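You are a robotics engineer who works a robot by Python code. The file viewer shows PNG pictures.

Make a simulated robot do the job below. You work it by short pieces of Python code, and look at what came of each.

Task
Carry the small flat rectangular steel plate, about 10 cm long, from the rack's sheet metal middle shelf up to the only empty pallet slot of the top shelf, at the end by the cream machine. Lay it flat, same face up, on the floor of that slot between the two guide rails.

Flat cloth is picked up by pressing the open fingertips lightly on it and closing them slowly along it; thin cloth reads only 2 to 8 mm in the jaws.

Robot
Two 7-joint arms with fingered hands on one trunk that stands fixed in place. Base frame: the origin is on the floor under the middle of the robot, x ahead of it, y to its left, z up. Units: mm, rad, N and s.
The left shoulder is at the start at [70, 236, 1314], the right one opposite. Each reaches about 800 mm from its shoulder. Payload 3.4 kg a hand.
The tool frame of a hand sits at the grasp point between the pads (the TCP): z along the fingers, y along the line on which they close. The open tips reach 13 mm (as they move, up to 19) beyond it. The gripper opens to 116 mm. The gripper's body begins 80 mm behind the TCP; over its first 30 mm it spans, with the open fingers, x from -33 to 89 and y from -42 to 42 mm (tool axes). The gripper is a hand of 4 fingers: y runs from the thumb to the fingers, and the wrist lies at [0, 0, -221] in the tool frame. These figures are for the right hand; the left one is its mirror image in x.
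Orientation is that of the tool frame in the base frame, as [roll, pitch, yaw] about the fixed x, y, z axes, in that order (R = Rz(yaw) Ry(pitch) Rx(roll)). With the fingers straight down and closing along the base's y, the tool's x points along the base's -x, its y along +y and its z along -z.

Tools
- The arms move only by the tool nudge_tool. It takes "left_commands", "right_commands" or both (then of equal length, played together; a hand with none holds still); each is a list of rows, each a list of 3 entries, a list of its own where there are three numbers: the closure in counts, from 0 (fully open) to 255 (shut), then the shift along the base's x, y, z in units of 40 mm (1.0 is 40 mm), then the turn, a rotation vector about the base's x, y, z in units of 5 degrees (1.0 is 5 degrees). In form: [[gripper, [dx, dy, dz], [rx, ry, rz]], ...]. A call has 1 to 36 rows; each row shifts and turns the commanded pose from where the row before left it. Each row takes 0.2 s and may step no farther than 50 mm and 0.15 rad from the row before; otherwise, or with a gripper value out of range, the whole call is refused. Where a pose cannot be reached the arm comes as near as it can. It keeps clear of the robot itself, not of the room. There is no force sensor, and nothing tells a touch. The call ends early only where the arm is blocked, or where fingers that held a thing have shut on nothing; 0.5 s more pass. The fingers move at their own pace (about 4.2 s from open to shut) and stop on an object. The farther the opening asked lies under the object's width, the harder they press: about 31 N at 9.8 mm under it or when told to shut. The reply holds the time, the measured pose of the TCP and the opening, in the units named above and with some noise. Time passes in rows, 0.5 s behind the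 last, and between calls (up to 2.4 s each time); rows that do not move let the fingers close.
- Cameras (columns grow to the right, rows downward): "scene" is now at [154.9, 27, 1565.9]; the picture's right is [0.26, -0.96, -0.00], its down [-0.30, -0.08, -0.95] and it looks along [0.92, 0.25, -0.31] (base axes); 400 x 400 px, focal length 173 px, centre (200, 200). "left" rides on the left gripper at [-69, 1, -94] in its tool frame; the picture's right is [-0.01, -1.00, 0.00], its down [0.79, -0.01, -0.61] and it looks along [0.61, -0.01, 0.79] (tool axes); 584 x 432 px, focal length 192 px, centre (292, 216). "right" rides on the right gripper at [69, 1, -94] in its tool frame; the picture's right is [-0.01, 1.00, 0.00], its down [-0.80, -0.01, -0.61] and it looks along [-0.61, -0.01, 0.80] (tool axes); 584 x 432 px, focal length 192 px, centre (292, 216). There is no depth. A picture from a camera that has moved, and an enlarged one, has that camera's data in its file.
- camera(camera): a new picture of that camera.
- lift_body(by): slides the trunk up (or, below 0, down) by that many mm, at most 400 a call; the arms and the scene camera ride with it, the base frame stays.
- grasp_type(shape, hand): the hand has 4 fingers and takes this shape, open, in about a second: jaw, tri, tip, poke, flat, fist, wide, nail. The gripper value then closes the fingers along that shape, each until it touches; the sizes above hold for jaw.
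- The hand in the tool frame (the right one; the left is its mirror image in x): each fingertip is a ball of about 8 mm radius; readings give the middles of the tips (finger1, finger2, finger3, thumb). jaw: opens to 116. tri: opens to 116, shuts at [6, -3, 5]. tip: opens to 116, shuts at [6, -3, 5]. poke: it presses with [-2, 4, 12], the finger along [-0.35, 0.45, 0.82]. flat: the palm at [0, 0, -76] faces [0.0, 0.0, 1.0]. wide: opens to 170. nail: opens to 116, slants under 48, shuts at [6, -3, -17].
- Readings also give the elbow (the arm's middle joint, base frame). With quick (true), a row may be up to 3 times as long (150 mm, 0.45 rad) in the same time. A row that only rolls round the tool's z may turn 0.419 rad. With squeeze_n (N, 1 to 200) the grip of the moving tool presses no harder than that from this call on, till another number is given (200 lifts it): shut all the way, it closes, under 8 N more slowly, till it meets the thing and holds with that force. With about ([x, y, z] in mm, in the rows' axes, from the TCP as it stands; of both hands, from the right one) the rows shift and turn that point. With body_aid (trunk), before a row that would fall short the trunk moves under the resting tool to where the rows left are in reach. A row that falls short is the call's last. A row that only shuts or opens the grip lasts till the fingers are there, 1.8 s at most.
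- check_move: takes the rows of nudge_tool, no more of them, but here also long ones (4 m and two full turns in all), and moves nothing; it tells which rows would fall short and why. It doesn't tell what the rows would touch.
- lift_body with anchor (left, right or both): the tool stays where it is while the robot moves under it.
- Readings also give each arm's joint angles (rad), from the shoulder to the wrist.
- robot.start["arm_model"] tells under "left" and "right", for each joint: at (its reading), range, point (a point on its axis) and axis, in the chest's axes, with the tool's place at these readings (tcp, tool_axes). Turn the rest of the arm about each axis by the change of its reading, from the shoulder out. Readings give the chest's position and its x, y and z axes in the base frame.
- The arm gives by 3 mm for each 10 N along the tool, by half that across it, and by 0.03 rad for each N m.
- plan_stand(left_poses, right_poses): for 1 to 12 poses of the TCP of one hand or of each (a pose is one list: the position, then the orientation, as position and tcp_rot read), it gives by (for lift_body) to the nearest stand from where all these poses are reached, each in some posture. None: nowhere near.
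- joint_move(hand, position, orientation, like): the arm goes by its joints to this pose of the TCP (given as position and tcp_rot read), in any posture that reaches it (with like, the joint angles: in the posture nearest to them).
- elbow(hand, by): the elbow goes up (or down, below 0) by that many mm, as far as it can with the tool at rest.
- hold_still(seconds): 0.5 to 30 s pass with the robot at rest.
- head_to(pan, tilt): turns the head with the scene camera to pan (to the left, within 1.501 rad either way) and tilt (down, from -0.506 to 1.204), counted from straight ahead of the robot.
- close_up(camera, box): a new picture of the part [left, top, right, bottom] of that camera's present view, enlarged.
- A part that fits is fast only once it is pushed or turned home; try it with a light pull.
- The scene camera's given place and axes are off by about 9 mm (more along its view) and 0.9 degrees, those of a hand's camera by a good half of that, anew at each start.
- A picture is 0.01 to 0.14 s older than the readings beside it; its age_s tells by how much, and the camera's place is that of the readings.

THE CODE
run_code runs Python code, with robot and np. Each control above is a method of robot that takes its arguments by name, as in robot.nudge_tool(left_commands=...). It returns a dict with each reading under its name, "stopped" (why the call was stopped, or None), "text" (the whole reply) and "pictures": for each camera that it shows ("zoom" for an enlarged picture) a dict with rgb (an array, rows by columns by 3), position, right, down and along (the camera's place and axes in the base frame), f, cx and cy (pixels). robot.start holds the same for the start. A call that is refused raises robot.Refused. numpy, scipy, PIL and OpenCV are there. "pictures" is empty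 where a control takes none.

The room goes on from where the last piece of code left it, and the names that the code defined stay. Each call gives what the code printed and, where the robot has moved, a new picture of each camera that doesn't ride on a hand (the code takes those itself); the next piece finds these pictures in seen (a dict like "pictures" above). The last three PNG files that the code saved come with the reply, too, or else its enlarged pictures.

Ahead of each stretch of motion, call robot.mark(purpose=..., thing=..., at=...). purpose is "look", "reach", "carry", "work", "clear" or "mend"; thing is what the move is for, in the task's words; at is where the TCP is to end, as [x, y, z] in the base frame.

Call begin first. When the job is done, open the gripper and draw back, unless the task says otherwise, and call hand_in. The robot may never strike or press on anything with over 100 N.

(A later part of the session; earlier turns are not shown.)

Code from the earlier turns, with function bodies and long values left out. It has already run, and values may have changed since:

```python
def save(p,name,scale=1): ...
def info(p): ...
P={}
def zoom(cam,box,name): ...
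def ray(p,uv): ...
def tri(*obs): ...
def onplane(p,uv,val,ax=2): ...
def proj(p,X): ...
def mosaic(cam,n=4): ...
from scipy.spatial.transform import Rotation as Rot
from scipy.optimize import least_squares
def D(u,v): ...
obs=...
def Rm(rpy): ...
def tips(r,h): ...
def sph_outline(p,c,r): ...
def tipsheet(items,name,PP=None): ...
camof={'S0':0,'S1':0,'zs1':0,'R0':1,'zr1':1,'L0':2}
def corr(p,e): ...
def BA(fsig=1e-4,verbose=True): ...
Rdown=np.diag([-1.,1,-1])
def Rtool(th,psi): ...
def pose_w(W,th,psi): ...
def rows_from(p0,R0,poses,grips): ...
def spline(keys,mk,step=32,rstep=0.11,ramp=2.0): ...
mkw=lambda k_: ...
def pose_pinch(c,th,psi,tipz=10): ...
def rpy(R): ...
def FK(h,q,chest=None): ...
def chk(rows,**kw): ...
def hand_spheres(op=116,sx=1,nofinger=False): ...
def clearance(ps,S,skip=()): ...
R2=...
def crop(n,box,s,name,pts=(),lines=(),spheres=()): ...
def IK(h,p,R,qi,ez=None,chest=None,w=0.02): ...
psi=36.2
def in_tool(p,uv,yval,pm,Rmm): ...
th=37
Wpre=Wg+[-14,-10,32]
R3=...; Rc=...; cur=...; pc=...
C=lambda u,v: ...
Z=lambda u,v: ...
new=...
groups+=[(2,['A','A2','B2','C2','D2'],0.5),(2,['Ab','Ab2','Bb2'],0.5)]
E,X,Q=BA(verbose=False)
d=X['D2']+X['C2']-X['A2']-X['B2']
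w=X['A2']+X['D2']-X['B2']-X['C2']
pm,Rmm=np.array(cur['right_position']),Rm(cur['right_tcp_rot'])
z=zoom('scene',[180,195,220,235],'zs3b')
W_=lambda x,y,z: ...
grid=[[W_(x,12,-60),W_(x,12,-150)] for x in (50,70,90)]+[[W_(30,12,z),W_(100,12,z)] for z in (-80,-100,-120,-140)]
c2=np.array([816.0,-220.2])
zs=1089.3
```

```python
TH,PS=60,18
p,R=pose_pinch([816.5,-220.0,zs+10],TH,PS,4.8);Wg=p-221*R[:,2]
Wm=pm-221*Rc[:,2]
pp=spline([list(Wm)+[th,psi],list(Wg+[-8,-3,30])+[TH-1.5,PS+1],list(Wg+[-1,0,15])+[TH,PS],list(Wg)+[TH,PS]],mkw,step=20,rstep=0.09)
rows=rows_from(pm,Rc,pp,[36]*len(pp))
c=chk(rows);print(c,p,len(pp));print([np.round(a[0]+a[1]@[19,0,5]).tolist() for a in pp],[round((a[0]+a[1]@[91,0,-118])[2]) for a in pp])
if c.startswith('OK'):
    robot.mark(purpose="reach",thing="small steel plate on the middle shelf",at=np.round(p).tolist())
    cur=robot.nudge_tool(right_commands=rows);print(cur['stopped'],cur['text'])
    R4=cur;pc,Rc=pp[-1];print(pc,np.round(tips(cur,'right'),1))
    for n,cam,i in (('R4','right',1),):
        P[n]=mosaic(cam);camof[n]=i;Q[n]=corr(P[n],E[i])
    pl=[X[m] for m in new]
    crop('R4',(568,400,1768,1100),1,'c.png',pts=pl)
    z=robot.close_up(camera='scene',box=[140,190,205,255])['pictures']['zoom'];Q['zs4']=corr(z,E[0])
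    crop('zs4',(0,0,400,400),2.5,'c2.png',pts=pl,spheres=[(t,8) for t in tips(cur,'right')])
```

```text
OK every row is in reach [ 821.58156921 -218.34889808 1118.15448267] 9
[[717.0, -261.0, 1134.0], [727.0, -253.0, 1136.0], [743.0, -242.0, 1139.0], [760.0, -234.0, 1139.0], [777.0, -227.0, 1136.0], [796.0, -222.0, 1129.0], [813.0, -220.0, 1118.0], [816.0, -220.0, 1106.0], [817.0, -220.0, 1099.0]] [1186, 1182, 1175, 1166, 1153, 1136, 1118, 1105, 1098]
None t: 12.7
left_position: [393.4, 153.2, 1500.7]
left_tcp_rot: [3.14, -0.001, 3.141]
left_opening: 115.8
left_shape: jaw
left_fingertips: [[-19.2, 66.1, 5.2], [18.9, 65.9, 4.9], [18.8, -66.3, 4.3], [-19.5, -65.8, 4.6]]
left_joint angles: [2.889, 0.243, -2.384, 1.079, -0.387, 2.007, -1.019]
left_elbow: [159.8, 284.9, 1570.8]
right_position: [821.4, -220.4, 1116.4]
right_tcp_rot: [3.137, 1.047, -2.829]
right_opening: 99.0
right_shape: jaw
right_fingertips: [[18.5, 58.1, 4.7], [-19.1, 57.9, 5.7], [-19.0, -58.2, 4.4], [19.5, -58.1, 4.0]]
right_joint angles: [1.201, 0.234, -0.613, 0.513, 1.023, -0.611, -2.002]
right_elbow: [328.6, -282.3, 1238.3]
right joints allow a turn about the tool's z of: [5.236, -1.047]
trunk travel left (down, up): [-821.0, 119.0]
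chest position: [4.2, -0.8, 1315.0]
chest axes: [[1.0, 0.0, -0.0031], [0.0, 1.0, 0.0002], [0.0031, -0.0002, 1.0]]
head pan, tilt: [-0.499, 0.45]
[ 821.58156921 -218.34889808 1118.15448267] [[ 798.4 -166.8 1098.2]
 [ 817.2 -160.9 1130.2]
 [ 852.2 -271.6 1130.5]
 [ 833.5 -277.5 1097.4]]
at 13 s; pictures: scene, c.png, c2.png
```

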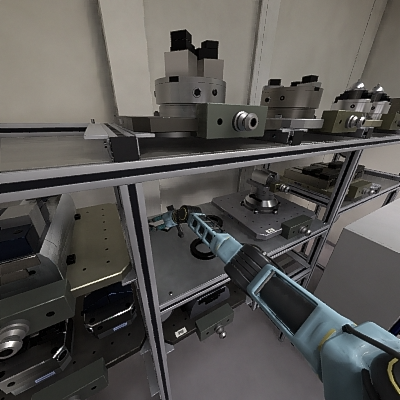

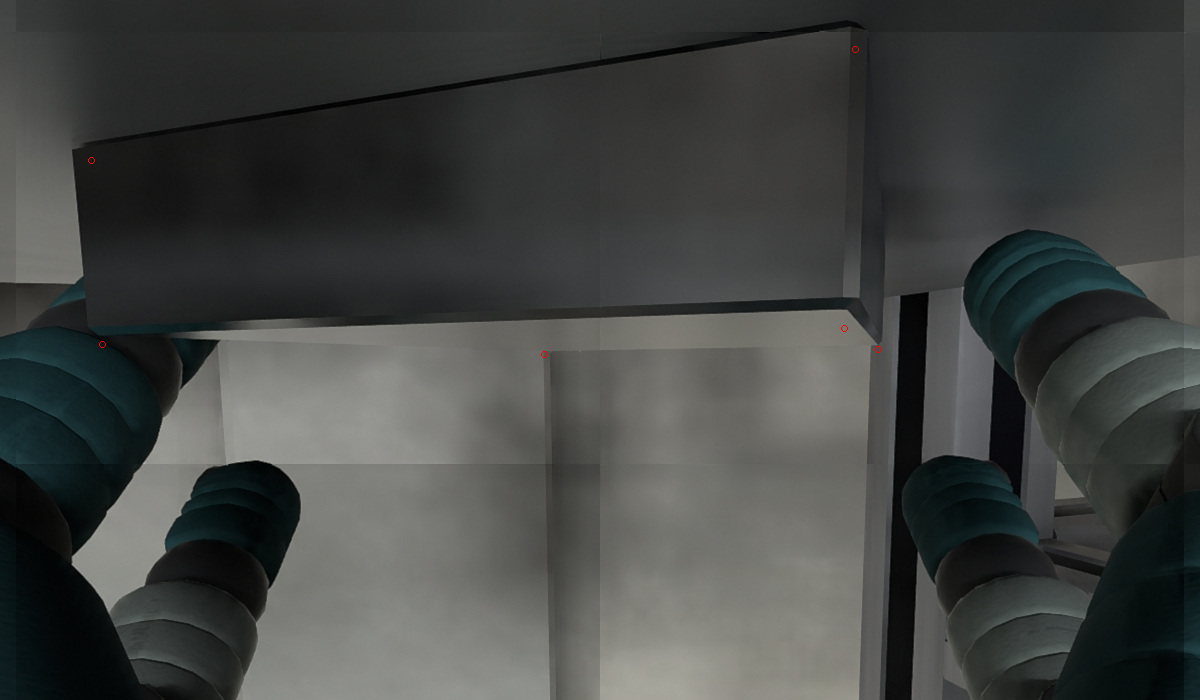

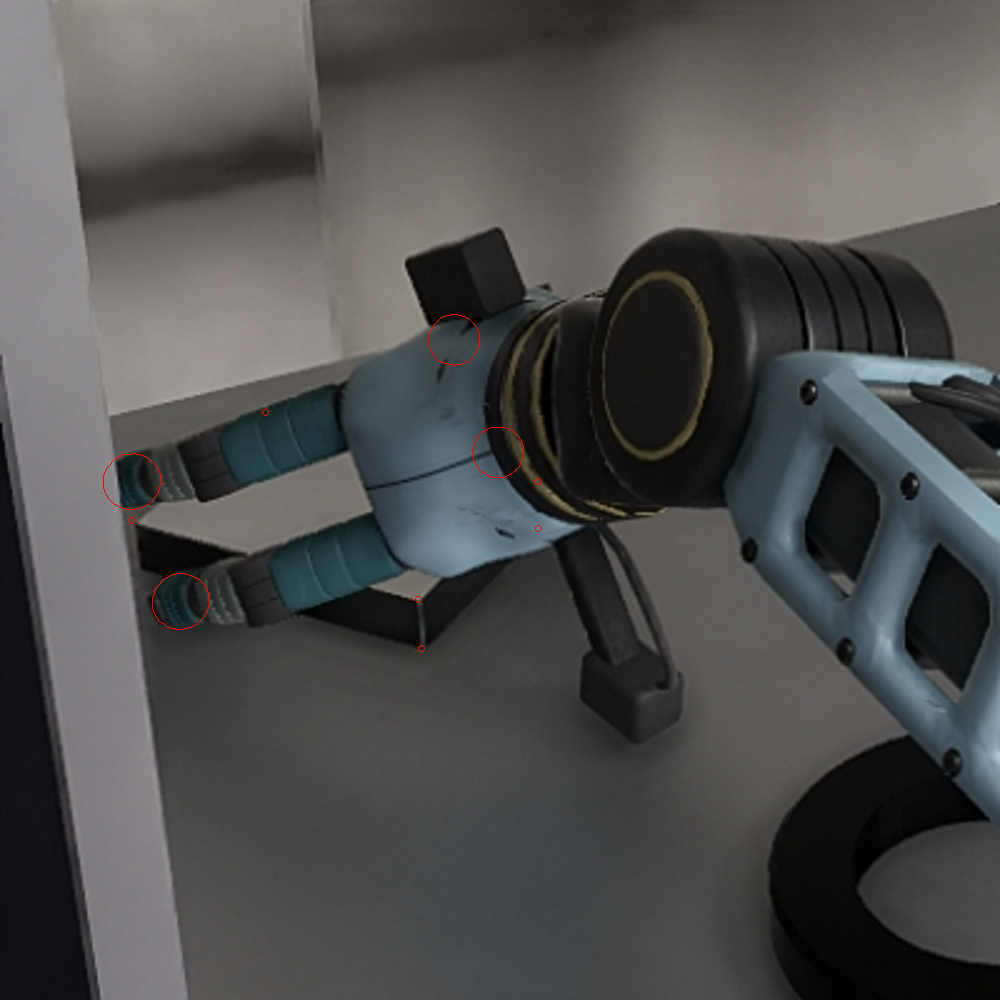

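```python
L_,W__,T_=99.5,67.7,16.8
model={'A':[-L_/2,W__/2,T_/2],'B':[-L_/2,-W__/2,T_/2],'C':[L_/2,-W__/2,T_/2],'D':[L_/2,W__/2,T_/2],'Ab':[-L_/2,W__/2,-T_/2],'Bb':[-L_/2,-W__/2,-T_/2],'Db':[L_/2,W__/2,-T_/2],'Cb':[L_/2,-W__/2,-T_/2]}
def pnp(o,x0,r):
    def f(z):
        R=Rot.from_euler('xyz',z[3:],degrees=True).as_matrix()
        return np.concatenate([proj(Q[n],z[:3]+R@model[m])-uv for n,m,uv in o])
    s=least_squares(f,x0);t=tips(r,'right');mid=(t[0]+t[3])/2
    R=Rot.from_euler('xyz',s.x[3:],degrees=True).as_matrix()
    print('plate',np.round(s.x,1),'res',np.round(s.fun,1),'\ntips in plate frame',np.round((t-s.x[:3])@R,1).tolist(),'mid',np.round((mid-s.x[:3])@R,1))
    return s.x
C=lambda u,v:(568+u,400+v)
x4=pnp([('R4','A',C(850,309)),('R4','B',C(89,335)),('R4','D',C(882,345)),('R4','Ab',C(856,19)),('R4','Bb',C(72,144)),('zs4','A',(421/2.5,598/2.5)),('zs4','Ab',(423/2.5,648/2.5))],[816,-220,1098,0,0,38.6],cur)
```

```text
plate [ 814.7 -220.7 1097.    -0.    -0.2   38.8] res [-1.4 -0.7 -0.2 -1.4 -0.1 -0.2  1.7  0.7 -0.2  1.9  1.3  2.8  1.9  2. ] 
tips in plate frame [[21.1, 52.3, 1.2], [39.5, 45.1, 33.2], [-2.6, -63.1, 33.5], [-21.0, -56.0, 0.5]] mid [ 0.  -1.9  0.8]
at 13 s; pictures: none, as the robot has not moved
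```

```python
G=190
cur=robot.nudge_tool(right_commands=[[G,[0,0,0],[0,0,0]]]*2);print(cur['stopped'],cur['text'])
def look(tag,box,pl=()):
    p=robot.close_up(camera='right',box=[102,60,482,341])['pictures']['zoom'];Q['R'+tag]=corr(p,E[1])
    crop('R'+tag,(0,0,584,432),2,'c.png',pts=pl)
    z=robot.close_up(camera='scene',box=box)['pictures']['zoom'];Q['zs'+tag]=corr(z,E[0])
    crop('zs'+tag,(0,0,400,400),2.5,'c2.png',pts=pl)
look('5',[140,190,205,255],pl);R5=cur
```

```text
None t: 14.6
left_position: [393.5, 152.7, 1500.7]
left_tcp_rot: [3.14, -0.001, 3.141]
left_opening: 115.8
left_shape: jaw
left_fingertips: [[-19.2, 66.1, 5.2], [18.9, 65.9, 4.9], [18.8, -66.3, 4.3], [-19.5, -65.8, 4.6]]
left_joint angles: [2.889, 0.243, -2.384, 1.079, -0.387, 2.007, -1.019]
left_elbow: [159.8, 284.9, 1570.8]
right_position: [819.8, -219.5, 1119.0]
right_tcp_rot: [3.133, 1.047, -2.829]
right_opening: 47.8
right_shape: jaw
right_fingertips: [[18.5, 43.0, 4.7], [-18.5, 5.6, -2.6], [-18.3, -4.8, -1.9], [18.6, -38.5, 3.5]]
right_joint angles: [1.192, 0.244, -0.614, 0.539, 1.019, -0.62, -1.99]
right_elbow: [328.0, -285.6, 1238.0]
right joints allow a turn about the tool's z of: [5.236, -1.047]
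trunk travel left (down, up): [-821.0, 119.0]
chest position: [4.3, -1.2, 1314.9]
chest axes: [[1.0, -0.0001, -0.0032], [0.0001, 1.0, 0.0005], [0.0032, -0.0005, 1.0]]
head pan, tilt: [-0.499, 0.45]
at 15 s; pictures: scene, c.png, c2.png
```

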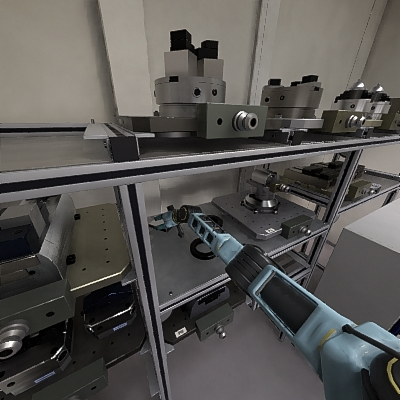

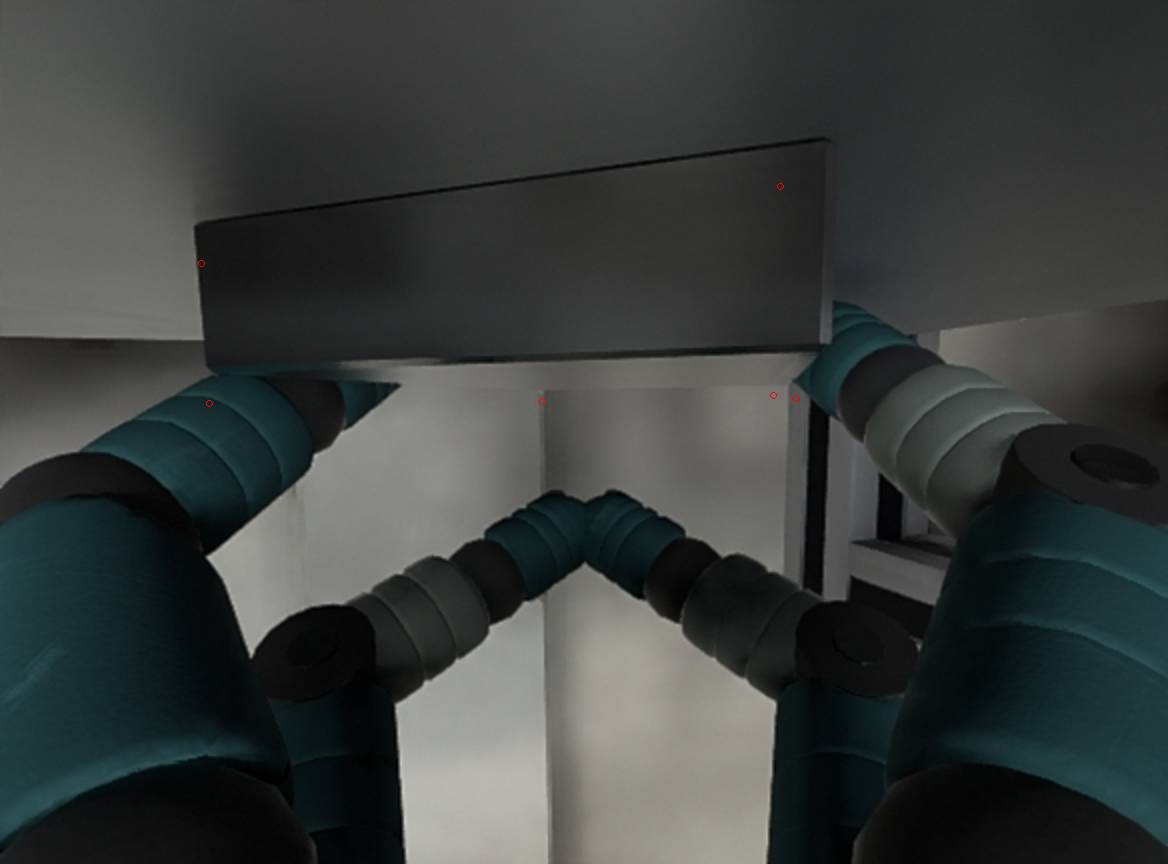

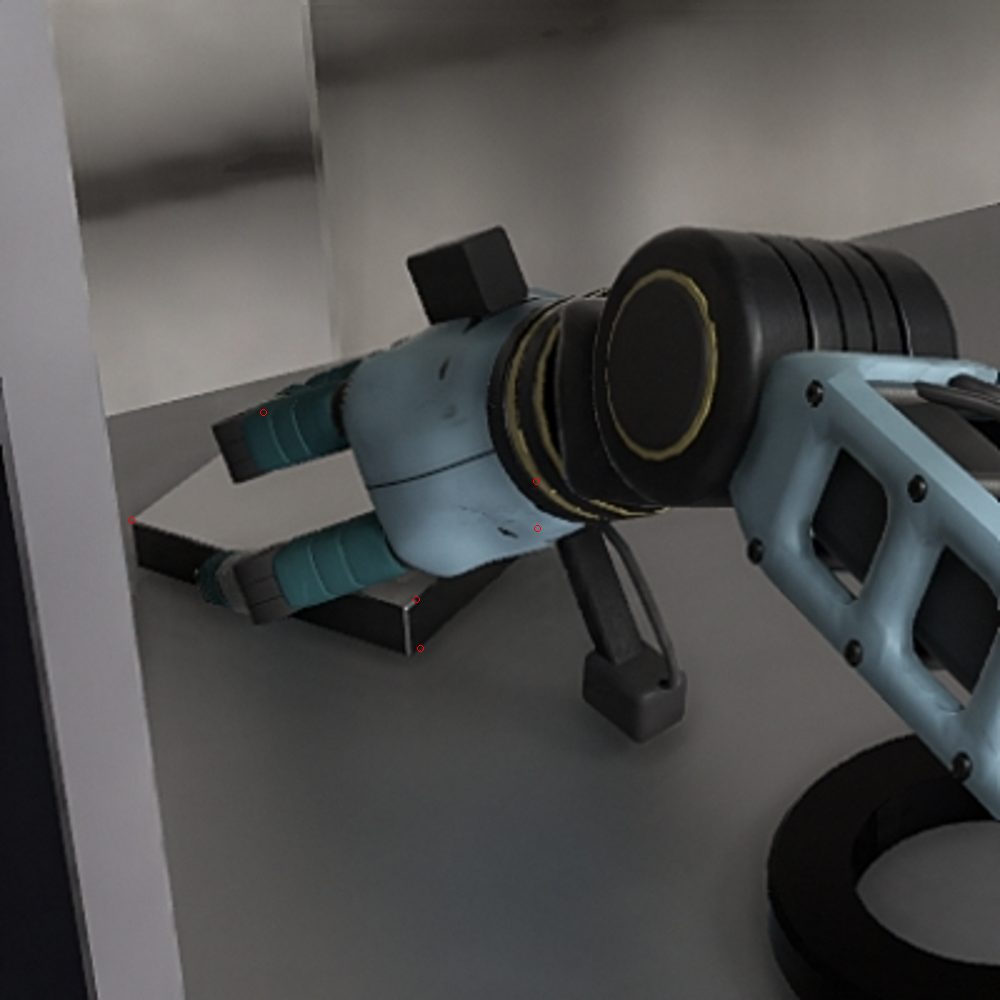

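```python
H=lambda u,v:(u/2,v/2)
x5=pnp([('R5','A',H(828,350)),('R5','B',H(208,374)),('R5','D',H(793,385)),('R5','Ab',H(833,136)),('R5','Bb',H(194,222)),('zs5','A',(407/2.5,607/2.5)),('zs5','Ab',(409/2.5,655/2.5)),('zs5','D',(133/2.5,521/2.5))],x4,cur)
pm=np.array(cur['right_position'])
robot.mark(purpose="carry",thing="small steel plate to the empty top slot",at=[555,120,1516])
rows=[[G,(np.array(d)/40).tolist(),[0,0,0]] for d in [(-1,0,6),(-4,0,9),(-11,1,9),(-16,2,6),(-12,2,2)]]
cur=robot.nudge_tool(right_commands=rows);print(cur['stopped'],cur['text'])
look('6',[140,190,205,255]);R6=cur
```

```text
plate [ 814.6 -219.8 1094.7    0.    -0.4   35.3] res [-1.1  0.4 -0.  -0.6 -1.4  0.7  0.6  0.8  0.6  0.9  0.5  4.1  1.1  4.1  0.2  1.8] 
tips in plate frame [[12.1, 40.0, 6.1], [13.0, 0.5, 41.6], [10.5, -9.6, 41.0], [-12.8, -37.7, 6.4]] mid [-0.4  1.2  6.2]
None t: 16.9
left_position: [394.2, 153.0, 1501.0]
left_tcp_rot: [3.14, -0.001, 3.141]
left_opening: 115.8
left_shape: jaw
left_fingertips: [[-19.2, 66.1, 5.2], [18.9, 65.9, 4.9], [18.8, -66.3, 4.3], [-19.5, -65.8, 4.6]]
left_joint angles: [2.892, 0.246, -2.384, 1.08, -0.387, 2.009, -1.019]
left_elbow: [158.7, 281.6, 1571.4]
right_position: [776.6, -214.9, 1149.4]
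right_tcp_rot: [3.139, 1.046, -2.828]
right_opening: 46.7
right_shape: jaw
right_fingertips: [[19.1, 42.4, 5.5], [-18.5, 5.6, -2.6], [-18.3, -4.8, -1.9], [19.2, -37.2, 3.5]]
right_joint angles: [1.03, 0.464, -0.674, 1.098, 0.843, -0.782, -1.581]
right_elbow: [299.2, -343.1, 1202.8]
right joints allow a turn about the tool's z of: [5.411, -1.571]
trunk travel left (down, up): [-821.0, 119.0]
chest position: [5.7, -0.9, 1314.2]
chest axes: [[1.0, 0.0, -0.0046], [0.0, 1.0, 0.0009], [0.0046, -0.0009, 1.0]]
head pan, tilt: [-0.499, 0.45]
at 17 s; pictures: scene, c.png, c2.png
```

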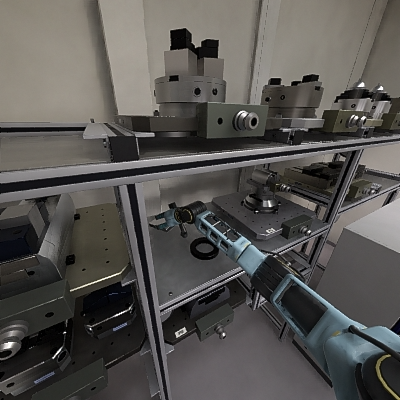

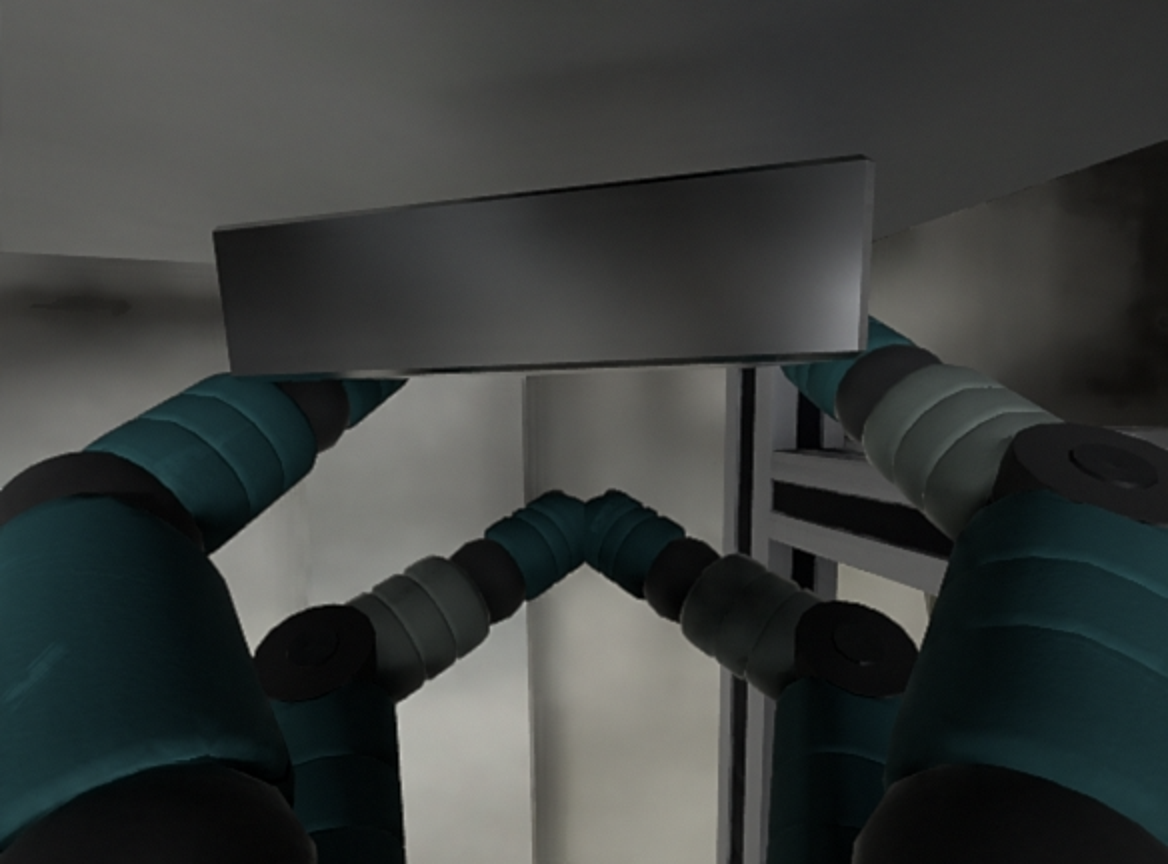

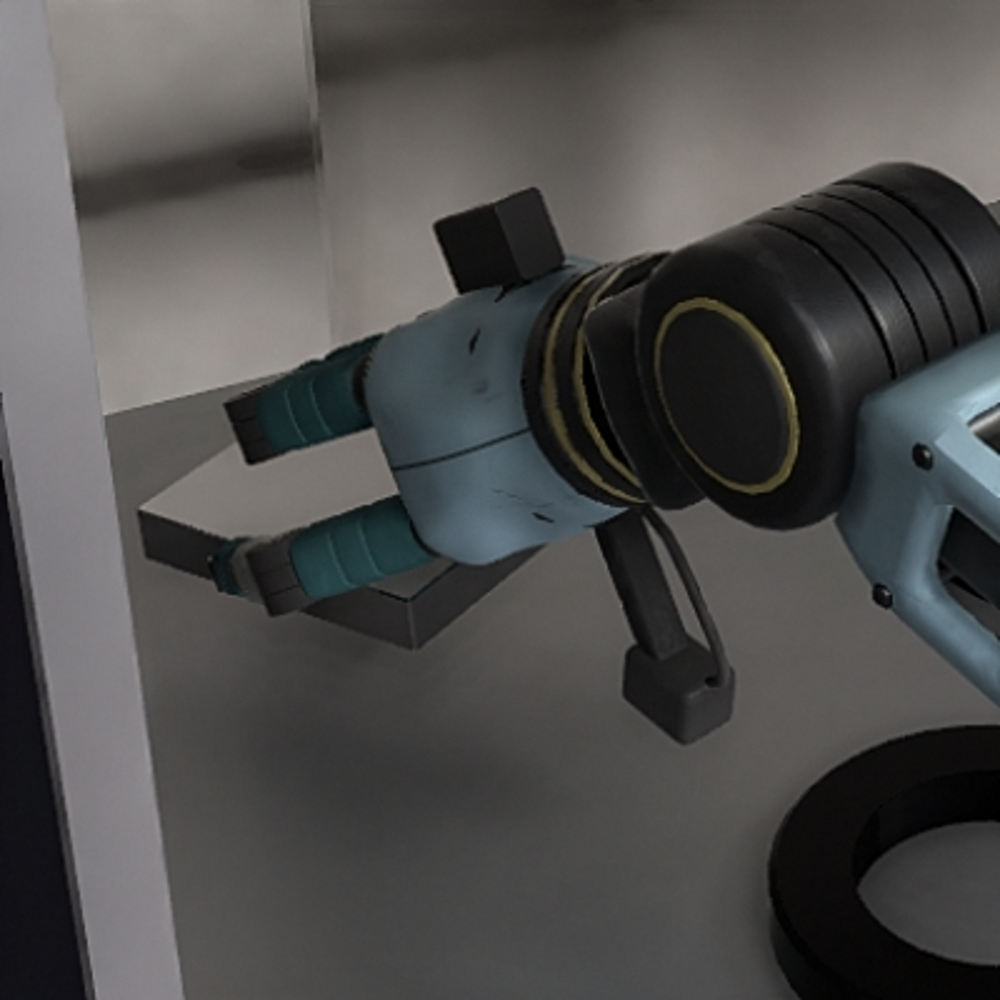

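```python
def seat(tag,o,r,x0=None):
    # plate pose in a level frame fixed to the tool (origin TCP), from the hand camera only
    p=Q['R'+tag];pm_,Rt=np.array(r['right_position']),Rm(r['right_tcp_rot']);F=Rt@Rtool(60,0).T
    def f(z):
        R=Rot.from_euler('xyz',z[3:],degrees=True).as_matrix()
        return np.concatenate([(proj(Q[n],pm_+F@(z[:3]+R@model[m]))-uv)*(1 if n[0]=='R' else 0.5) for n,m,uv in o])
    s=least_squares(f,[-5,0,-22,0,0,17]);R=Rot.from_euler('xyz',s.x[3:],degrees=True).as_matrix()
    t=(np.array(r['right_fingertips'])@Rtool(60,0).T-s.x[:3])@R
    print(tag,'pose',np.round(s.x,1),'tips',np.round(t[[0,3]],1).tolist(),'res',np.round(s.fun,1));return s.x
s4=seat('4',[('R4','A',C(850,309)),('R4','B',C(89,335)),('R4','D',C(882,345)),('R4','Ab',C(856,19)),('R4','Bb',C(72,144))],R4)
s5=seat('5',[('R5','A',H(828,350)),('R5','B',H(208,374)),('R5','D',H(793,385)),('R5','Ab',H(833,136)),('R5','Bb',H(194,222))],R5)
o6=[('R6','A',H(865,357)),('R6','B',H(231,378)),('R6','Ab',H(873,153)),('R6','Bb',H(213,227))]
s6=seat('6',o6,R6)
s6=seat('6',o6+[('zs6','A',(410/2.5,600/2.5)),('zs6','Ab',(414/2.5,651/2.5)),('zs6','D',(138/2.5,509/2.5)),('zs6','Db',(145/2.5,556/2.5))],R6)
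```

```text
4 pose [ -6.5   1.8 -19.4  -0.2  -0.1  20.7] tips [[21.1, 52.2, 1.2], [-21.0, -56.1, 0.5]] res [-1.4 -0.7 -0.3 -1.4  0.2 -0.2  1.7  0.4 -0.4  1.9]
5 pose [ -5.3   1.4 -24.5  -0.3  -0.2  17.3] tips [[12.5, 39.7, 6.3], [-12.7, -37.8, 6.5]] res [-0.8  0.2 -0.2 -0.6 -0.3 -0.   0.9 -0.4  0.2  0.9]
6 pose [ -2.7   3.7 -22.   -0.7   1.4  13.5] tips [[7.0, 38.1, 3.3], [-13.4, -38.9, 2.9]] res [-0.4 -0.1 -0.1  0.5  0.3 -0.   0.2 -0.3]
6 pose [ -2.6   3.5 -22.5  -0.7   1.9  13.1] tips [[6.6, 38.4, 3.9], [-13.3, -38.7, 3.2]] res [-0.4 -0.2  0.1  0.6  0.3  0.3 -0.2 -0.4 -0.2  1.1  0.2  1.3 -0.9 -0.3 -0.6  0.3]
at 17 s; pictures: none, as the robot has not moved
```

```python
mkt=lambda k_:(np.array(k_[:3],float),Rtool(k_[3],k_[4]))
def held(s):
    R=Rot.from_euler('xyz',s[3:],degrees=True).as_matrix()
    return [(Rtool(60,0).T@(s[:3]+R@np.array([a,b,0])),10) for a in (-45,0,45) for b in (-30,0,30)]
def body(op): return [([x,s*(op/2+8),5],8) for x in (19,-19) for s in (1,-1)]+[([x,s*58,-36],14) for x in (19,-19) for s in (1,-1)]+hand_spheres(nofinger=True)[:5]+hand_spheres(nofinger=True)[6:]+[([-42,0,-100],18),([-42,0,-125],18),([76,0,-116],17)]
SH=body(66)+held(s6)
pm=np.array(cur['right_position'])
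kA=[[*pm,60,18],[680,-200,1153,60,20],[570,-192,1158,60,28]]
kB=[kA[-1],[490,-222,1215,60,42],[410,-225,1320,60,52],[362,-175,1430,60,55],[365,-70,1530,60,54],[440,45,1572,60,46],[545,125,1550,60,40]]
pA=spline(kA,mkt,step=30);pB=spline(kB,mkt,step=30,rstep=0.08)
print(len(pA),len(pB),clearance(pA,SH));print(clearance(pB,SH))
pl0=np.array(cur['left_position'])
def leftrows(n,i0,i1,d):
    s=np.clip((np.arange(n+1)-i0)/(i1-i0),0,1);s=s*s*(3-2*s)
    return [[0,(np.array(d)*ds/40).tolist(),[0,0,0]] for ds in np.diff(s)]
pAll=spline(kA+kB[1:],mkt,step=34,rstep=0.09)
r=robot.check_move(right_commands=rows_from(pm,Rc,pAll,[G]*len(pAll)),left_commands=leftrows(len(pAll),10,20,[-35,120,0]));print(len(pAll),r['text'])
```

```text
9 29 {'post': (54, 8, [-19, 58, -36]), 'mid': (24, 0, [4.0, 43.0, 42.0]), 'sideP6': (38, 8, [4.0, 43.0, 42.0]), 'ring1': (15, 0, [76, 0, -116])}
{'top': (29, 28, [4.0, 43.0, 42.0]), 'post': (39, 15, [-4.0, -16.0, 53.0]), 'mid': (37, 0, [4.0, 43.0, 42.0]), 'sideP6': (40, 0, [4.0, 43.0, 42.0]), 'block': (28, 14, [-19, -58, -36]), 'stud': (51, 13, [-22, -30, -88]), 'pallet': (34, 21, [19, -58, -36]), 'prof': (14, 21, [19.0, -41.0, 5.0]), 'ring1': (23, 0, [38.0, -36.0, -24.0])}
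32 left hand would fall short: row 15, 16, 17, 18, 19 (row 15: joint 1, 6 at its end (1 is at the shoulder); short by 10.0 mm and 0.0 rad; the last pose is in reach with the trunk moved by 50.0 mm; with body_aid the robot looks for a place from which the rows are in reach)
left fingertips at the last pose, as now bent (base frame): [[375.0, 340.0, 1497.0], [337.0, 340.0, 1497.0], [337.0, 208.0, 1497.0], [375.0, 208.0, 1497.0]]
right fingertips at the last pose, as now bent (base frame): [[514.0, 155.0, 1531.0], [547.0, 135.0, 1567.0], [554.0, 127.0, 1567.0], [564.0, 94.0, 1531.0]]
at 17 s; pictures: scene
```

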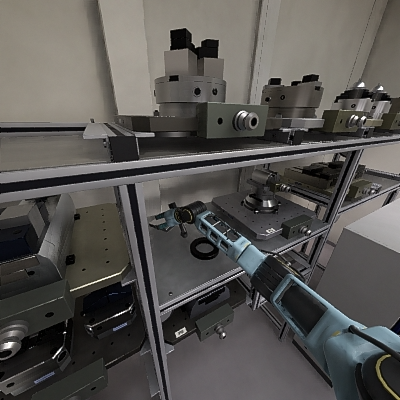

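```python
kA=[[*pm,60,18],[690,-200,1157,60,20],[560,-196,1166,60,30]]
pA=spline(kA,mkt,step=30)
rows=rows_from(pm,Rc,pA,[G]*len(pA));c=chk(rows);print(c,clearance(pA,SH))
if c.startswith('OK'):
    cur=robot.nudge_tool(right_commands=rows);print(cur['stopped'],cur['text']);pc,Rc=pA[-1]
    look('7',[135,210,215,290]);R7=cur
```

```text
OK every row is in reach {'post': (54, 9, [-19, 58, -36]), 'mid': (25, 0, [4.0, 43.0, 42.0]), 'sideP6': (39, 9, [4.0, 43.0, 42.0]), 'ring1': (15, 0, [76, 0, -116])}
None t: 20.4
left_position: [393.8, 152.5, 1500.9]
left_tcp_rot: [3.14, -0.001, 3.141]
left_opening: 115.8
left_shape: jaw
left_fingertips: [[-19.2, 66.1, 5.2], [18.9, 65.9, 4.9], [18.8, -66.3, 4.3], [-19.5, -65.8, 4.6]]
left_joint angles: [2.887, 0.243, -2.384, 1.077, -0.387, 2.009, -1.021]
left_elbow: [159.0, 282.0, 1570.0]
right_position: [560.0, -194.4, 1164.9]
right_tcp_rot: [3.133, 1.052, -2.629]
right_opening: 46.7
right_shape: jaw
right_fingertips: [[19.1, 42.4, 5.5], [-18.5, 5.6, -2.6], [-18.3, -4.8, -1.9], [19.2, -37.2, 3.5]]
right_joint angles: [0.475, 1.082, -0.466, 2.152, 0.949, -0.829, -1.255]
right_elbow: [154.2, -470.6, 1202.9]
right joints allow a turn about the tool's z of: [4.538, -1.92]
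trunk travel left (down, up): [-821.0, 119.0]
chest position: [4.7, -1.3, 1314.3]
chest axes: [[1.0, 0.0, -0.0034], [0.0, 1.0, 0.0012], [0.0034, -0.0012, 1.0]]
head pan, tilt: [-0.499, 0.45]
at 20 s; pictures: scene, c.png, c2.png
```

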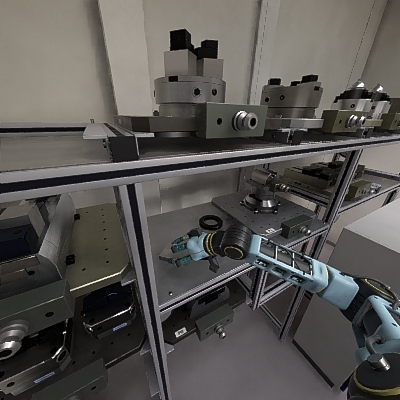

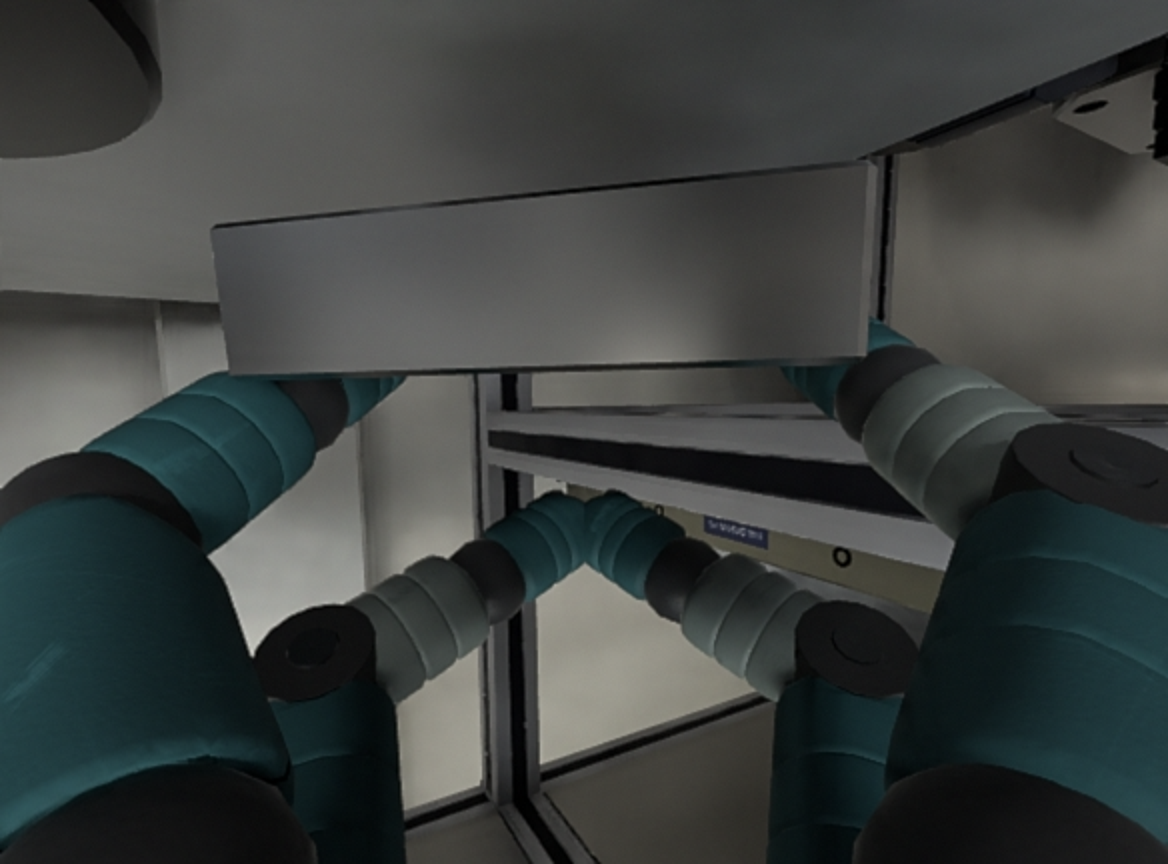

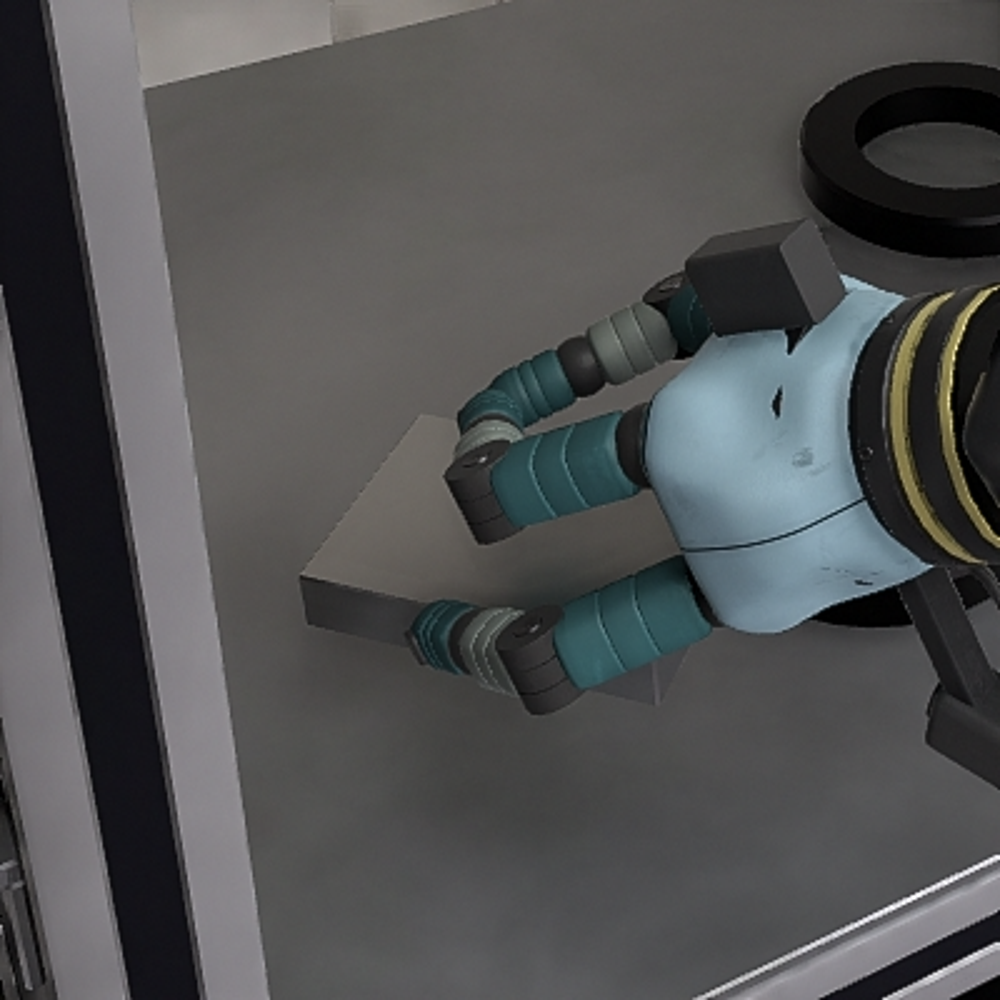

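```python
o7=[('R7','A',H(866,361)),('R7','B',H(229,377)),('R7','Ab',H(874,158)),('R7','Bb',H(211,224))]
s7=seat('7',o7,R7)
s7=seat('7',o7+[('zs7','Ab',(657/2.5,707/2.5)),('zs7','D',(299/2.5,574/2.5)),('zs7','Db',(307/2.5,624/2.5)),('zs7','C',(420/2.5,413/2.5))],R7)
pm=np.array(cur['right_position']);SH=body(66)+held(s7)
kB=[[*pm,60,30],[485,-228,1225,60,43],[405,-228,1325,60,52],[356,-170,1435,60,55],[358,-60,1540,60,54],[435,62,1584,60,46],[552,134,1552,60,40]]
pB=spline(kB,mkt,step=30,rstep=0.07,ramp=3)
print(len(pB),clearance(pB,SH))
rowsB=rows_from(pm,Rc,pB,[G]*len(pB))
def leftrows(n,i0,i1,d,rv=(0,0,0)):
    s=np.clip((np.arange(n+1)-i0)/(i1-i0),0,1);s=s*s*(3-2*s)
    return [[0,(np.array(d)*ds/40).tolist(),(np.array(rv)*ds/5).tolist()] for ds in np.diff(s)]
ql=np.array(cur['left_joint angles']);pl0=np.array(cur['left_position'])
for d,rv in [([-35,120,0],(0,-5,0)),([-35,120,-30],(0,0,0)),([-35,120,-60],(0,0,0)),([-30,125,-40],(5,-3,0)),([-30,130,0],(10,0,0))]:
    r=robot.check_move(right_commands=rowsB,left_commands=leftrows(len(pB),2,12,d,rv))
    q,e=IK('left',pl0+d,Rot.from_rotvec(np.radians(rv)).as_matrix()@Rdown,ql)
    print(d,rv,r['text'].split('\n')[0][:200],np.round(q,2),np.round(FK('left',q)[2][3]))
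q=np.array(cur['right_joint angles'])
for p,R in pB[::2]:
    q,e=IK('right',p,R,q);pts=FK('right',q)[2];print(np.round(p),np.round(q,2),np.round(pts[3]),np.round(pts[5]))
```

```text
7 pose [ -3.3   2.9 -24.1  -0.3   1.7  12.7] tips [[7.1, 38.9, 5.2], [-12.2, -38.4, 5.1]] res [-0.7 -0.3 -0.2  0.4  0.7  0.1  0.2 -0.1]
7 pose [ -3.2   2.9 -24.1  -0.3   1.7  12.7] tips [[7.0, 38.9, 5.2], [-12.2, -38.4, 5.1]] res [-0.8 -0.2 -0.3  0.4  0.6  0.2  0.2 -0.1  0.3  2.2 -0.2  0.3 -0.5  0.1  0.4 -0.3]
31 {'top': (29, 30, [5.0, 42.0, 42.0]), 'post': (44, 15, [-2.0, -17.0, 53.0]), 'mid': (42, 0, [5.0, 42.0, 42.0]), 'sideP6': (41, 0, [5.0, 42.0, 42.0]), 'block': (36, 14, [-19, -58, -36]), 'stud': (57, 13, [-22, -30, -88]), 'pallet': (51, 21, [19, -58, -36]), 'prof': (31, 22, [19.0, -41.0, 5.0]), 'ring1': (26, 0, [40.0, -36.0, -24.0])}
[-35, 120, 0] (0, -5, 0) left hand would fall short: row 8, 9, 10, 11 (row 8: joint 1, 6 at its end (1 is at the shoulder); short by 10.0 mm and 0.0 rad; another posture of the arm reaches the last pose; with body_aid the rob [ 2.97  0.72 -2.21  1.4  -0.73  2.01 -0.99] [ 128.  397. 1530.]
[-35, 120, -30] (0, 0, 0) left hand would fall short: row 9, 10, 11 (row 9: joint 1, 6 at its end (1 is at the shoulder); short by 9.0 mm and 0.0 rad; another posture of the arm reaches the last pose; with body_aid the robot l [ 2.97  0.71 -2.3   1.45 -0.68  2.01 -1.  ] [ 130.  397. 1529.]
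[-35, 120, -60] (0, 0, 0) every row is in reach [ 2.97  0.77 -2.3   1.55 -0.7   1.99 -0.96] [ 128.  411. 1519.]
[-30, 125, -40] (5, -3, 0) left hand would fall short: row 10, 11 (row 10: joint 1, 6 at its end (1 is at the shoulder); short by 6.0 mm and 0.0 rad; another posture of the arm reaches the last pose; with body_aid the robot loo [ 2.97  0.72 -2.27  1.51 -0.77  2.01 -0.99] [ 129.  399. 1528.]
[-30, 130, 0] (10, 0, 0) left hand would fall short: row 6, 7, 8, 9, 10, 11 (row 6: joint 1, 6 at its end (1 is at the shoulder); short by 9.0 mm and 0.017 rad; the last pose is in reach with the trunk moved by 50.0 mm; with  [ 2.97  0.56 -2.37  1.34 -0.75  2.01 -1.12] [ 135.  363. 1550.]
[ 555. -197. 1168.] [ 0.47  1.11 -0.46  2.15  1.01 -0.81 -1.3 ] [ 155. -476. 1207.] [ 391. -296. 1279.]
[ 529. -213. 1187.] [ 0.38  1.31 -0.35  2.2   1.29 -0.71 -1.45] [ 127. -498. 1249.] [ 374. -325. 1297.]
[ 486. -228. 1224.] [ 0.57  1.7  -0.55  2.26  1.92 -0.5  -1.85] [  81. -510. 1345.] [ 346. -358. 1334.]
[ 447. -228. 1267.] [ 0.83  1.85 -0.67  2.31  2.28 -0.59 -2.1 ] [  45. -505. 1370.] [ 318. -370. 1377.]
[ 412. -228. 1314.] [ 1.    1.93 -0.67  2.32  2.47 -0.75 -2.17] [  17. -499. 1376.] [ 292. -378. 1424.]
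[ 383. -218. 1363.] [ 1.07  1.95 -0.53  2.31  2.56 -0.89 -2.08] [   7. -496. 1378.] [ 268. -372. 1474.]
[ 361. -189. 1409.] [ 0.92  1.94 -0.19  2.29  2.61 -0.94 -1.93] [  16. -494. 1393.] [ 250. -346. 1520.]
[ 356. -154. 1456.] [ 0.6   2.1   0.2   2.2   2.8  -0.9  -1.93] [  15. -470. 1447.] [ 246. -311. 1566.]
[ 357. -115. 1499.] [ 0.39  2.22  0.49  2.07  2.86 -0.88 -1.84] [  29. -447. 1486.] [ 246. -271. 1609.]
[ 358.  -69. 1535.] [ 0.22  2.34  0.73  1.94  2.86 -0.88 -1.72] [  49. -419. 1518.] [ 245. -224. 1646.]
[ 371.  -18. 1560.] [ 0.1   2.52  0.86  1.79  2.86 -0.84 -1.62] [  67. -378. 1550.] [ 254. -170. 1671.]
[ 403.   27. 1578.] [-0.5   2.57  1.57  1.6   2.14 -1.08 -1.13] [ 190. -362. 1529.] [ 277. -117. 1688.]
[ 443.   70. 1584.] [-0.59  2.57  1.57  1.66  1.99 -0.91 -1.03] [ 207. -362. 1518.] [ 300. -107. 1658.]
[ 490.  104. 1576.] [-0.7   2.57  1.57  1.69  1.82 -0.78 -0.96] [ 230. -362. 1501.] [ 333. -102. 1623.]
[ 533.  126. 1561.] [-0.81  2.57  1.57  1.7   1.68 -0.69 -0.92] [ 249. -362. 1483.] [ 363. -101. 1592.]
[ 552.  134. 1552.] [-0.85  2.57  1.57  1.7   1.62 -0.66 -0.91] [ 257. -362. 1475.] [ 376. -101. 1579.]
at 20 s; pictures: scene
```

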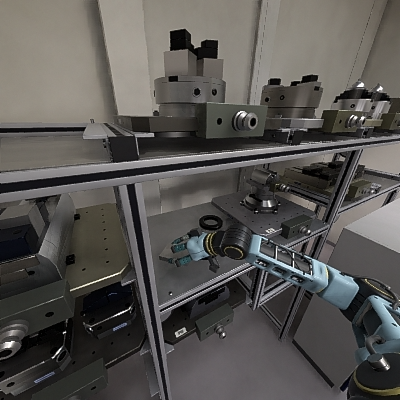

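```python
Ms=[];ts=[]
for n,r in [('R0',robot.start),('R2',R2),('R3',R3),('R4',R4),('R5',R5),('R6',R6),('R7',R7)]:
    Rt=Rm(r['right_tcp_rot']);p=Q[n];Ms.append(Rt.T@np.array([p['right'],p['down'],p['along']]).T);ts.append(Rt.T@(p['position']-np.array(r['right_position'])))
print(np.round(ts,1).tolist());Mm=Rot.from_matrix(Ms).mean().as_matrix();tm=np.mean(ts,0)
def seat2(o):
    p=dict(Q[o[0][0]]);F=Rtool(60,0);p['position']=F@tm;p['right'],p['down'],p['along']=(F@Mm).T
    def f(z):
        R=Rot.from_euler('xyz',z[3:],degrees=True).as_matrix()
        return np.concatenate([proj(p,z[:3]+R@model[m])-uv for n,m,uv in o])
    s=least_squares(f,[-5,0,-22,0,0,17]);print(o[0][0],np.round(s.x,2));return s.x
seat2([('R4','A',C(850,309)),('R4','B',C(89,335)),('R4','D',C(882,345)),('R4','Ab',C(856,19)),('R4','Bb',C(72,144))])
seat2([('R5','A',H(828,350)),('R5','B',H(208,374)),('R5','D',H(793,385)),('R5','Ab',H(833,136)),('R5','Bb',H(194,222))]);seat2(o6);s7=seat2(o7)
print('tips',np.round(np.array(cur['right_fingertips'])@Rtool(60,0).T,1)[[0,3]])
print('grille corner',tri((Q['S0'],(0,1400)),(Q['L0'],D(588,650))),tri((Q['S0'],(12,1408)),(Q['L0'],D(597,640))))
for y in (440,460,480,500):print(y,'top edge',onplane(Q['S0'],(200,1232),y,1),onplane(Q['L0'],D(530,525),y,1),'bottom',onplane(Q['L0'],D(757,470),y,1),onplane(Q['R0'],D(2120,360),y,1),'vent',onplane(Q['S0'],(319,421),y,1),'knob',onplane(Q['L0'],D(400,990),y,1))
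```

```text
[[63.6, 0.9, -91.4], [65.1, 0.3, -93.0], [64.5, -0.2, -92.5], [63.7, 0.8, -94.4], [67.2, -0.8, -91.9], [64.0, 0.8, -92.7], [65.7, 0.5, -92.3]]
R4 [ -5.45   1.37 -21.37  -0.05  -0.15  20.72]
R5 [ -4.69   2.65 -22.11  -0.23  -0.16  17.33]
R6 [ -3.13   3.35 -22.98  -0.61   1.49  13.54]
R7 [ -3.06   2.93 -23.    -0.26   1.61  12.84]
tips [[ -4.8  42.4 -19.3]
 [ -6.6 -37.2 -18.4]]
grille corner (array([ 269.3,  478.3, 1166.2]), [2.2, 2.2]) (array([ 271.5,  477.5, 1156.7]), [1.7, 1.7])
440 top edge [ 347.8  440.  1199.1] [ 357.7  440.  1221.1] bottom [328.6 440.  955.8] [398. 440. 902.] vent [ 527.1  440.  1652.4] knob [ 226.7  440.  1401.5]
460 top edge [ 357.9  460.  1181.1] [ 350.4  460.  1194.8] bottom [319.3 460.  910.9] [399.7 460.  884.7] vent [ 546.   460.  1656.5] knob [ 210.2  460.  1387.8]
480 top edge [ 368.  480. 1163.] [ 343.2  480.  1168.5] bottom [310. 480. 866.] [401.5 480.  867.4] vent [ 564.9  480.  1660.7] knob [ 193.8  480.  1374.1]
500 top edge [ 378.2  500.  1145. ] [ 335.9  500.  1142.2] bottom [300.7 500.  821.2] [403.2 500.  850.2] vent [ 583.7  500.  1664.8] knob [ 177.4  500.  1360.4]
at 20 s; pictures: none, as the robot has not moved
```

```python
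robot.mark(purpose="look",thing="empty pallet slot of the top shelf",at=np.round(pm).tolist())
cur=robot.head_to(pan=0.25,tilt=0.25)
p=robot.close_up(camera='right',box=[102,60,482,341])['pictures']['zoom'];Q['R8']=corr(p,E[1]);crop('R8',(0,0,584,432),2,'c.png')
pm=np.array(cur['right_position']);pl0=np.array(cur['left_position']);print(pm,cur['right_fingertips'])
kB=[[*pm,60,30],[485,-228,1225,60,43],[405,-228,1325,60,52],[356,-170,1435,60,55],[358,-60,1542,60,54],[435,58,1586,60,46],[556,120,1548,60,38]]
pB=spline(kB,mkt,step=30,rstep=0.07,ramp=3);rowsB=rows_from(pm,Rc,pB,[G]*len(pB));print(clearance(pB,SH))
for d in ([-10,90,-35],[-10,95,-45],[-10,100,-55]):
    r=robot.check_move(right_commands=rowsB,left_commands=leftrows(len(pB),2,11,d))
    LS=[(pl0+d+Rdown@np.array(c),r_) for c,r_ in hand_spheres(116,-1)+[([42,0,-110],22)]]
    print(d,r['text'].split('\n')[0][:200],round(min(np.linalg.norm(p+R@np.array(c)-l)-r1-r2 for p,R in pB for c,r1 in SH for l,r2 in LS)))
```

```text
[ 560.2 -194.8 1165.3] [[19.1, 42.4, 5.5], [-19.4, 5.3, -3.7], [-18.6, -5.0, -3.2], [19.2, -37.2, 3.5]]
{'top': (25, 30, [5.0, 42.0, 42.0]), 'post': (44, 15, [-2.0, -17.0, 53.0]), 'mid': (42, 0, [-2.0, -17.0, 53.0]), 'sideP6': (42, 0, [5.0, 42.0, 42.0]), 'block': (36, 15, [-19, -58, -36]), 'stud': (57, 13, [-22, -30, -88]), 'pallet': (51, 21, [19, -58, -36]), 'prof': (32, 22, [19.0, -41.0, 5.0]), 'ring1': (26, 0, [40.0, -36.0, -24.0])}
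[-10, 90, -35] every row is in reach 66
[-10, 95, -45] every row is in reach 71
[-10, 100, -55] every row is in reach 75
at 22 s; pictures: scene, c.png
```

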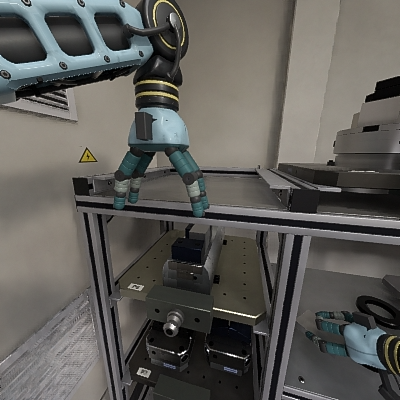

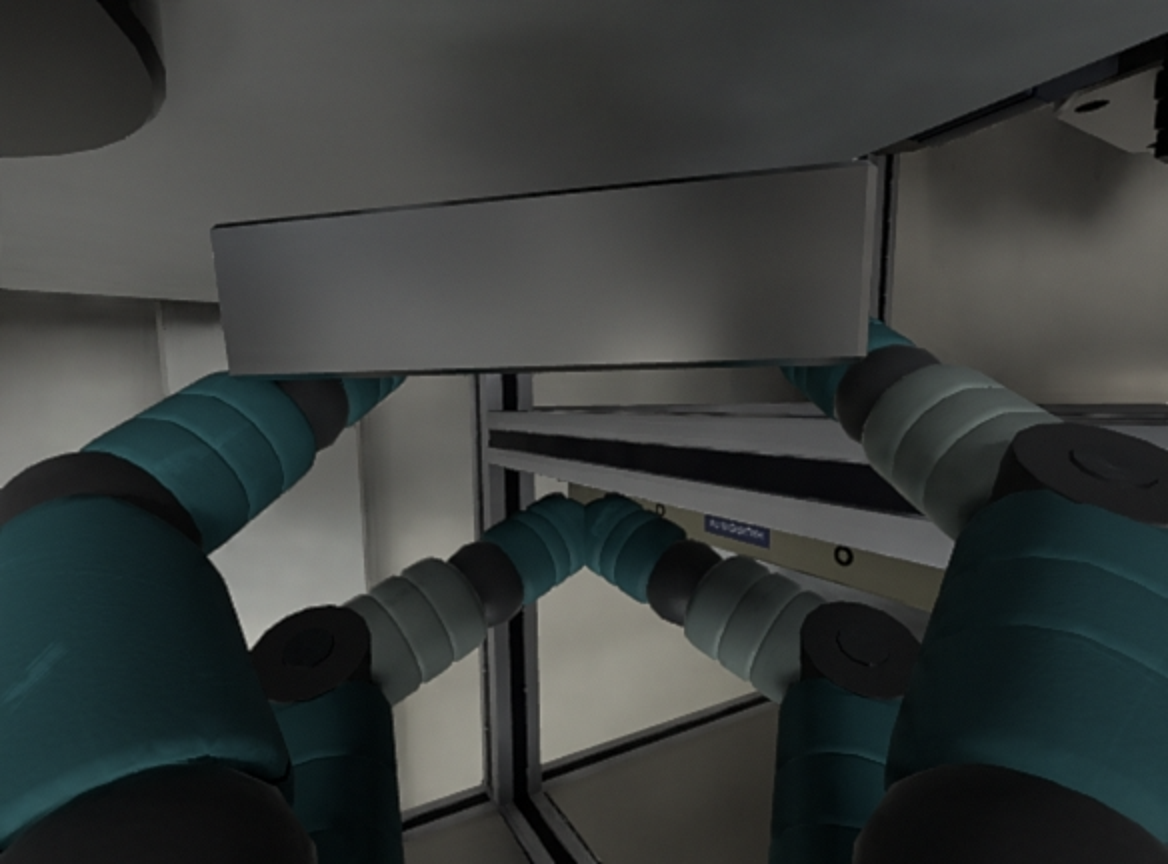

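```python
robot.mark(purpose="carry",thing="small steel plate to the empty top slot",at=[558,121,1519])
cur=robot.nudge_tool(right_commands=rowsB,left_commands=leftrows(len(pB),2,11,[-10,95,-45]));print(cur['stopped'],cur['text']);pc,Rc=pB[-1]
look('9',[160,110,300,250]);R9=cur
```

```text
None t: 30.3
left_position: [381.7, 249.7, 1457.0]
left_tcp_rot: [3.141, -0.001, 3.141]
left_opening: 115.8
left_shape: jaw
left_fingertips: [[-19.2, 66.1, 5.2], [18.9, 65.9, 4.9], [18.8, -66.3, 4.3], [-19.5, -65.8, 4.6]]
left_joint angles: [2.861, 0.665, -2.21, 1.408, -0.693, 2.012, -0.953]
left_elbow: [148.3, 388.6, 1529.7]
right_position: [555.4, 120.1, 1548.7]
right_tcp_rot: [-3.133, 1.05, -2.474]
right_opening: 47.0
right_shape: jaw
right_fingertips: [[19.1, 42.4, 5.5], [-19.2, 5.2, -2.2], [-18.6, -4.5, -1.7], [19.2, -37.2, 3.5]]
right_joint angles: [2.108, 0.005, -1.072, 1.019, 1.325, -1.311, -1.103]
right_elbow: [296.1, -210.4, 1464.0]
left joints allow a turn about the tool's z of: [1.92, -4.014]
right joints allow a turn about the tool's z of: [4.189, -1.92]
trunk travel left (down, up): [-821.0, 119.0]
chest position: [3.9, 2.1, 1313.2]
chest axes: [[1.0, 0.0, -0.0036], [0.0, 1.0, -0.0012], [0.0036, 0.0012, 1.0]]
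head pan, tilt: [0.25, 0.248]
at 30 s; pictures: scene, c.png, c2.png
```

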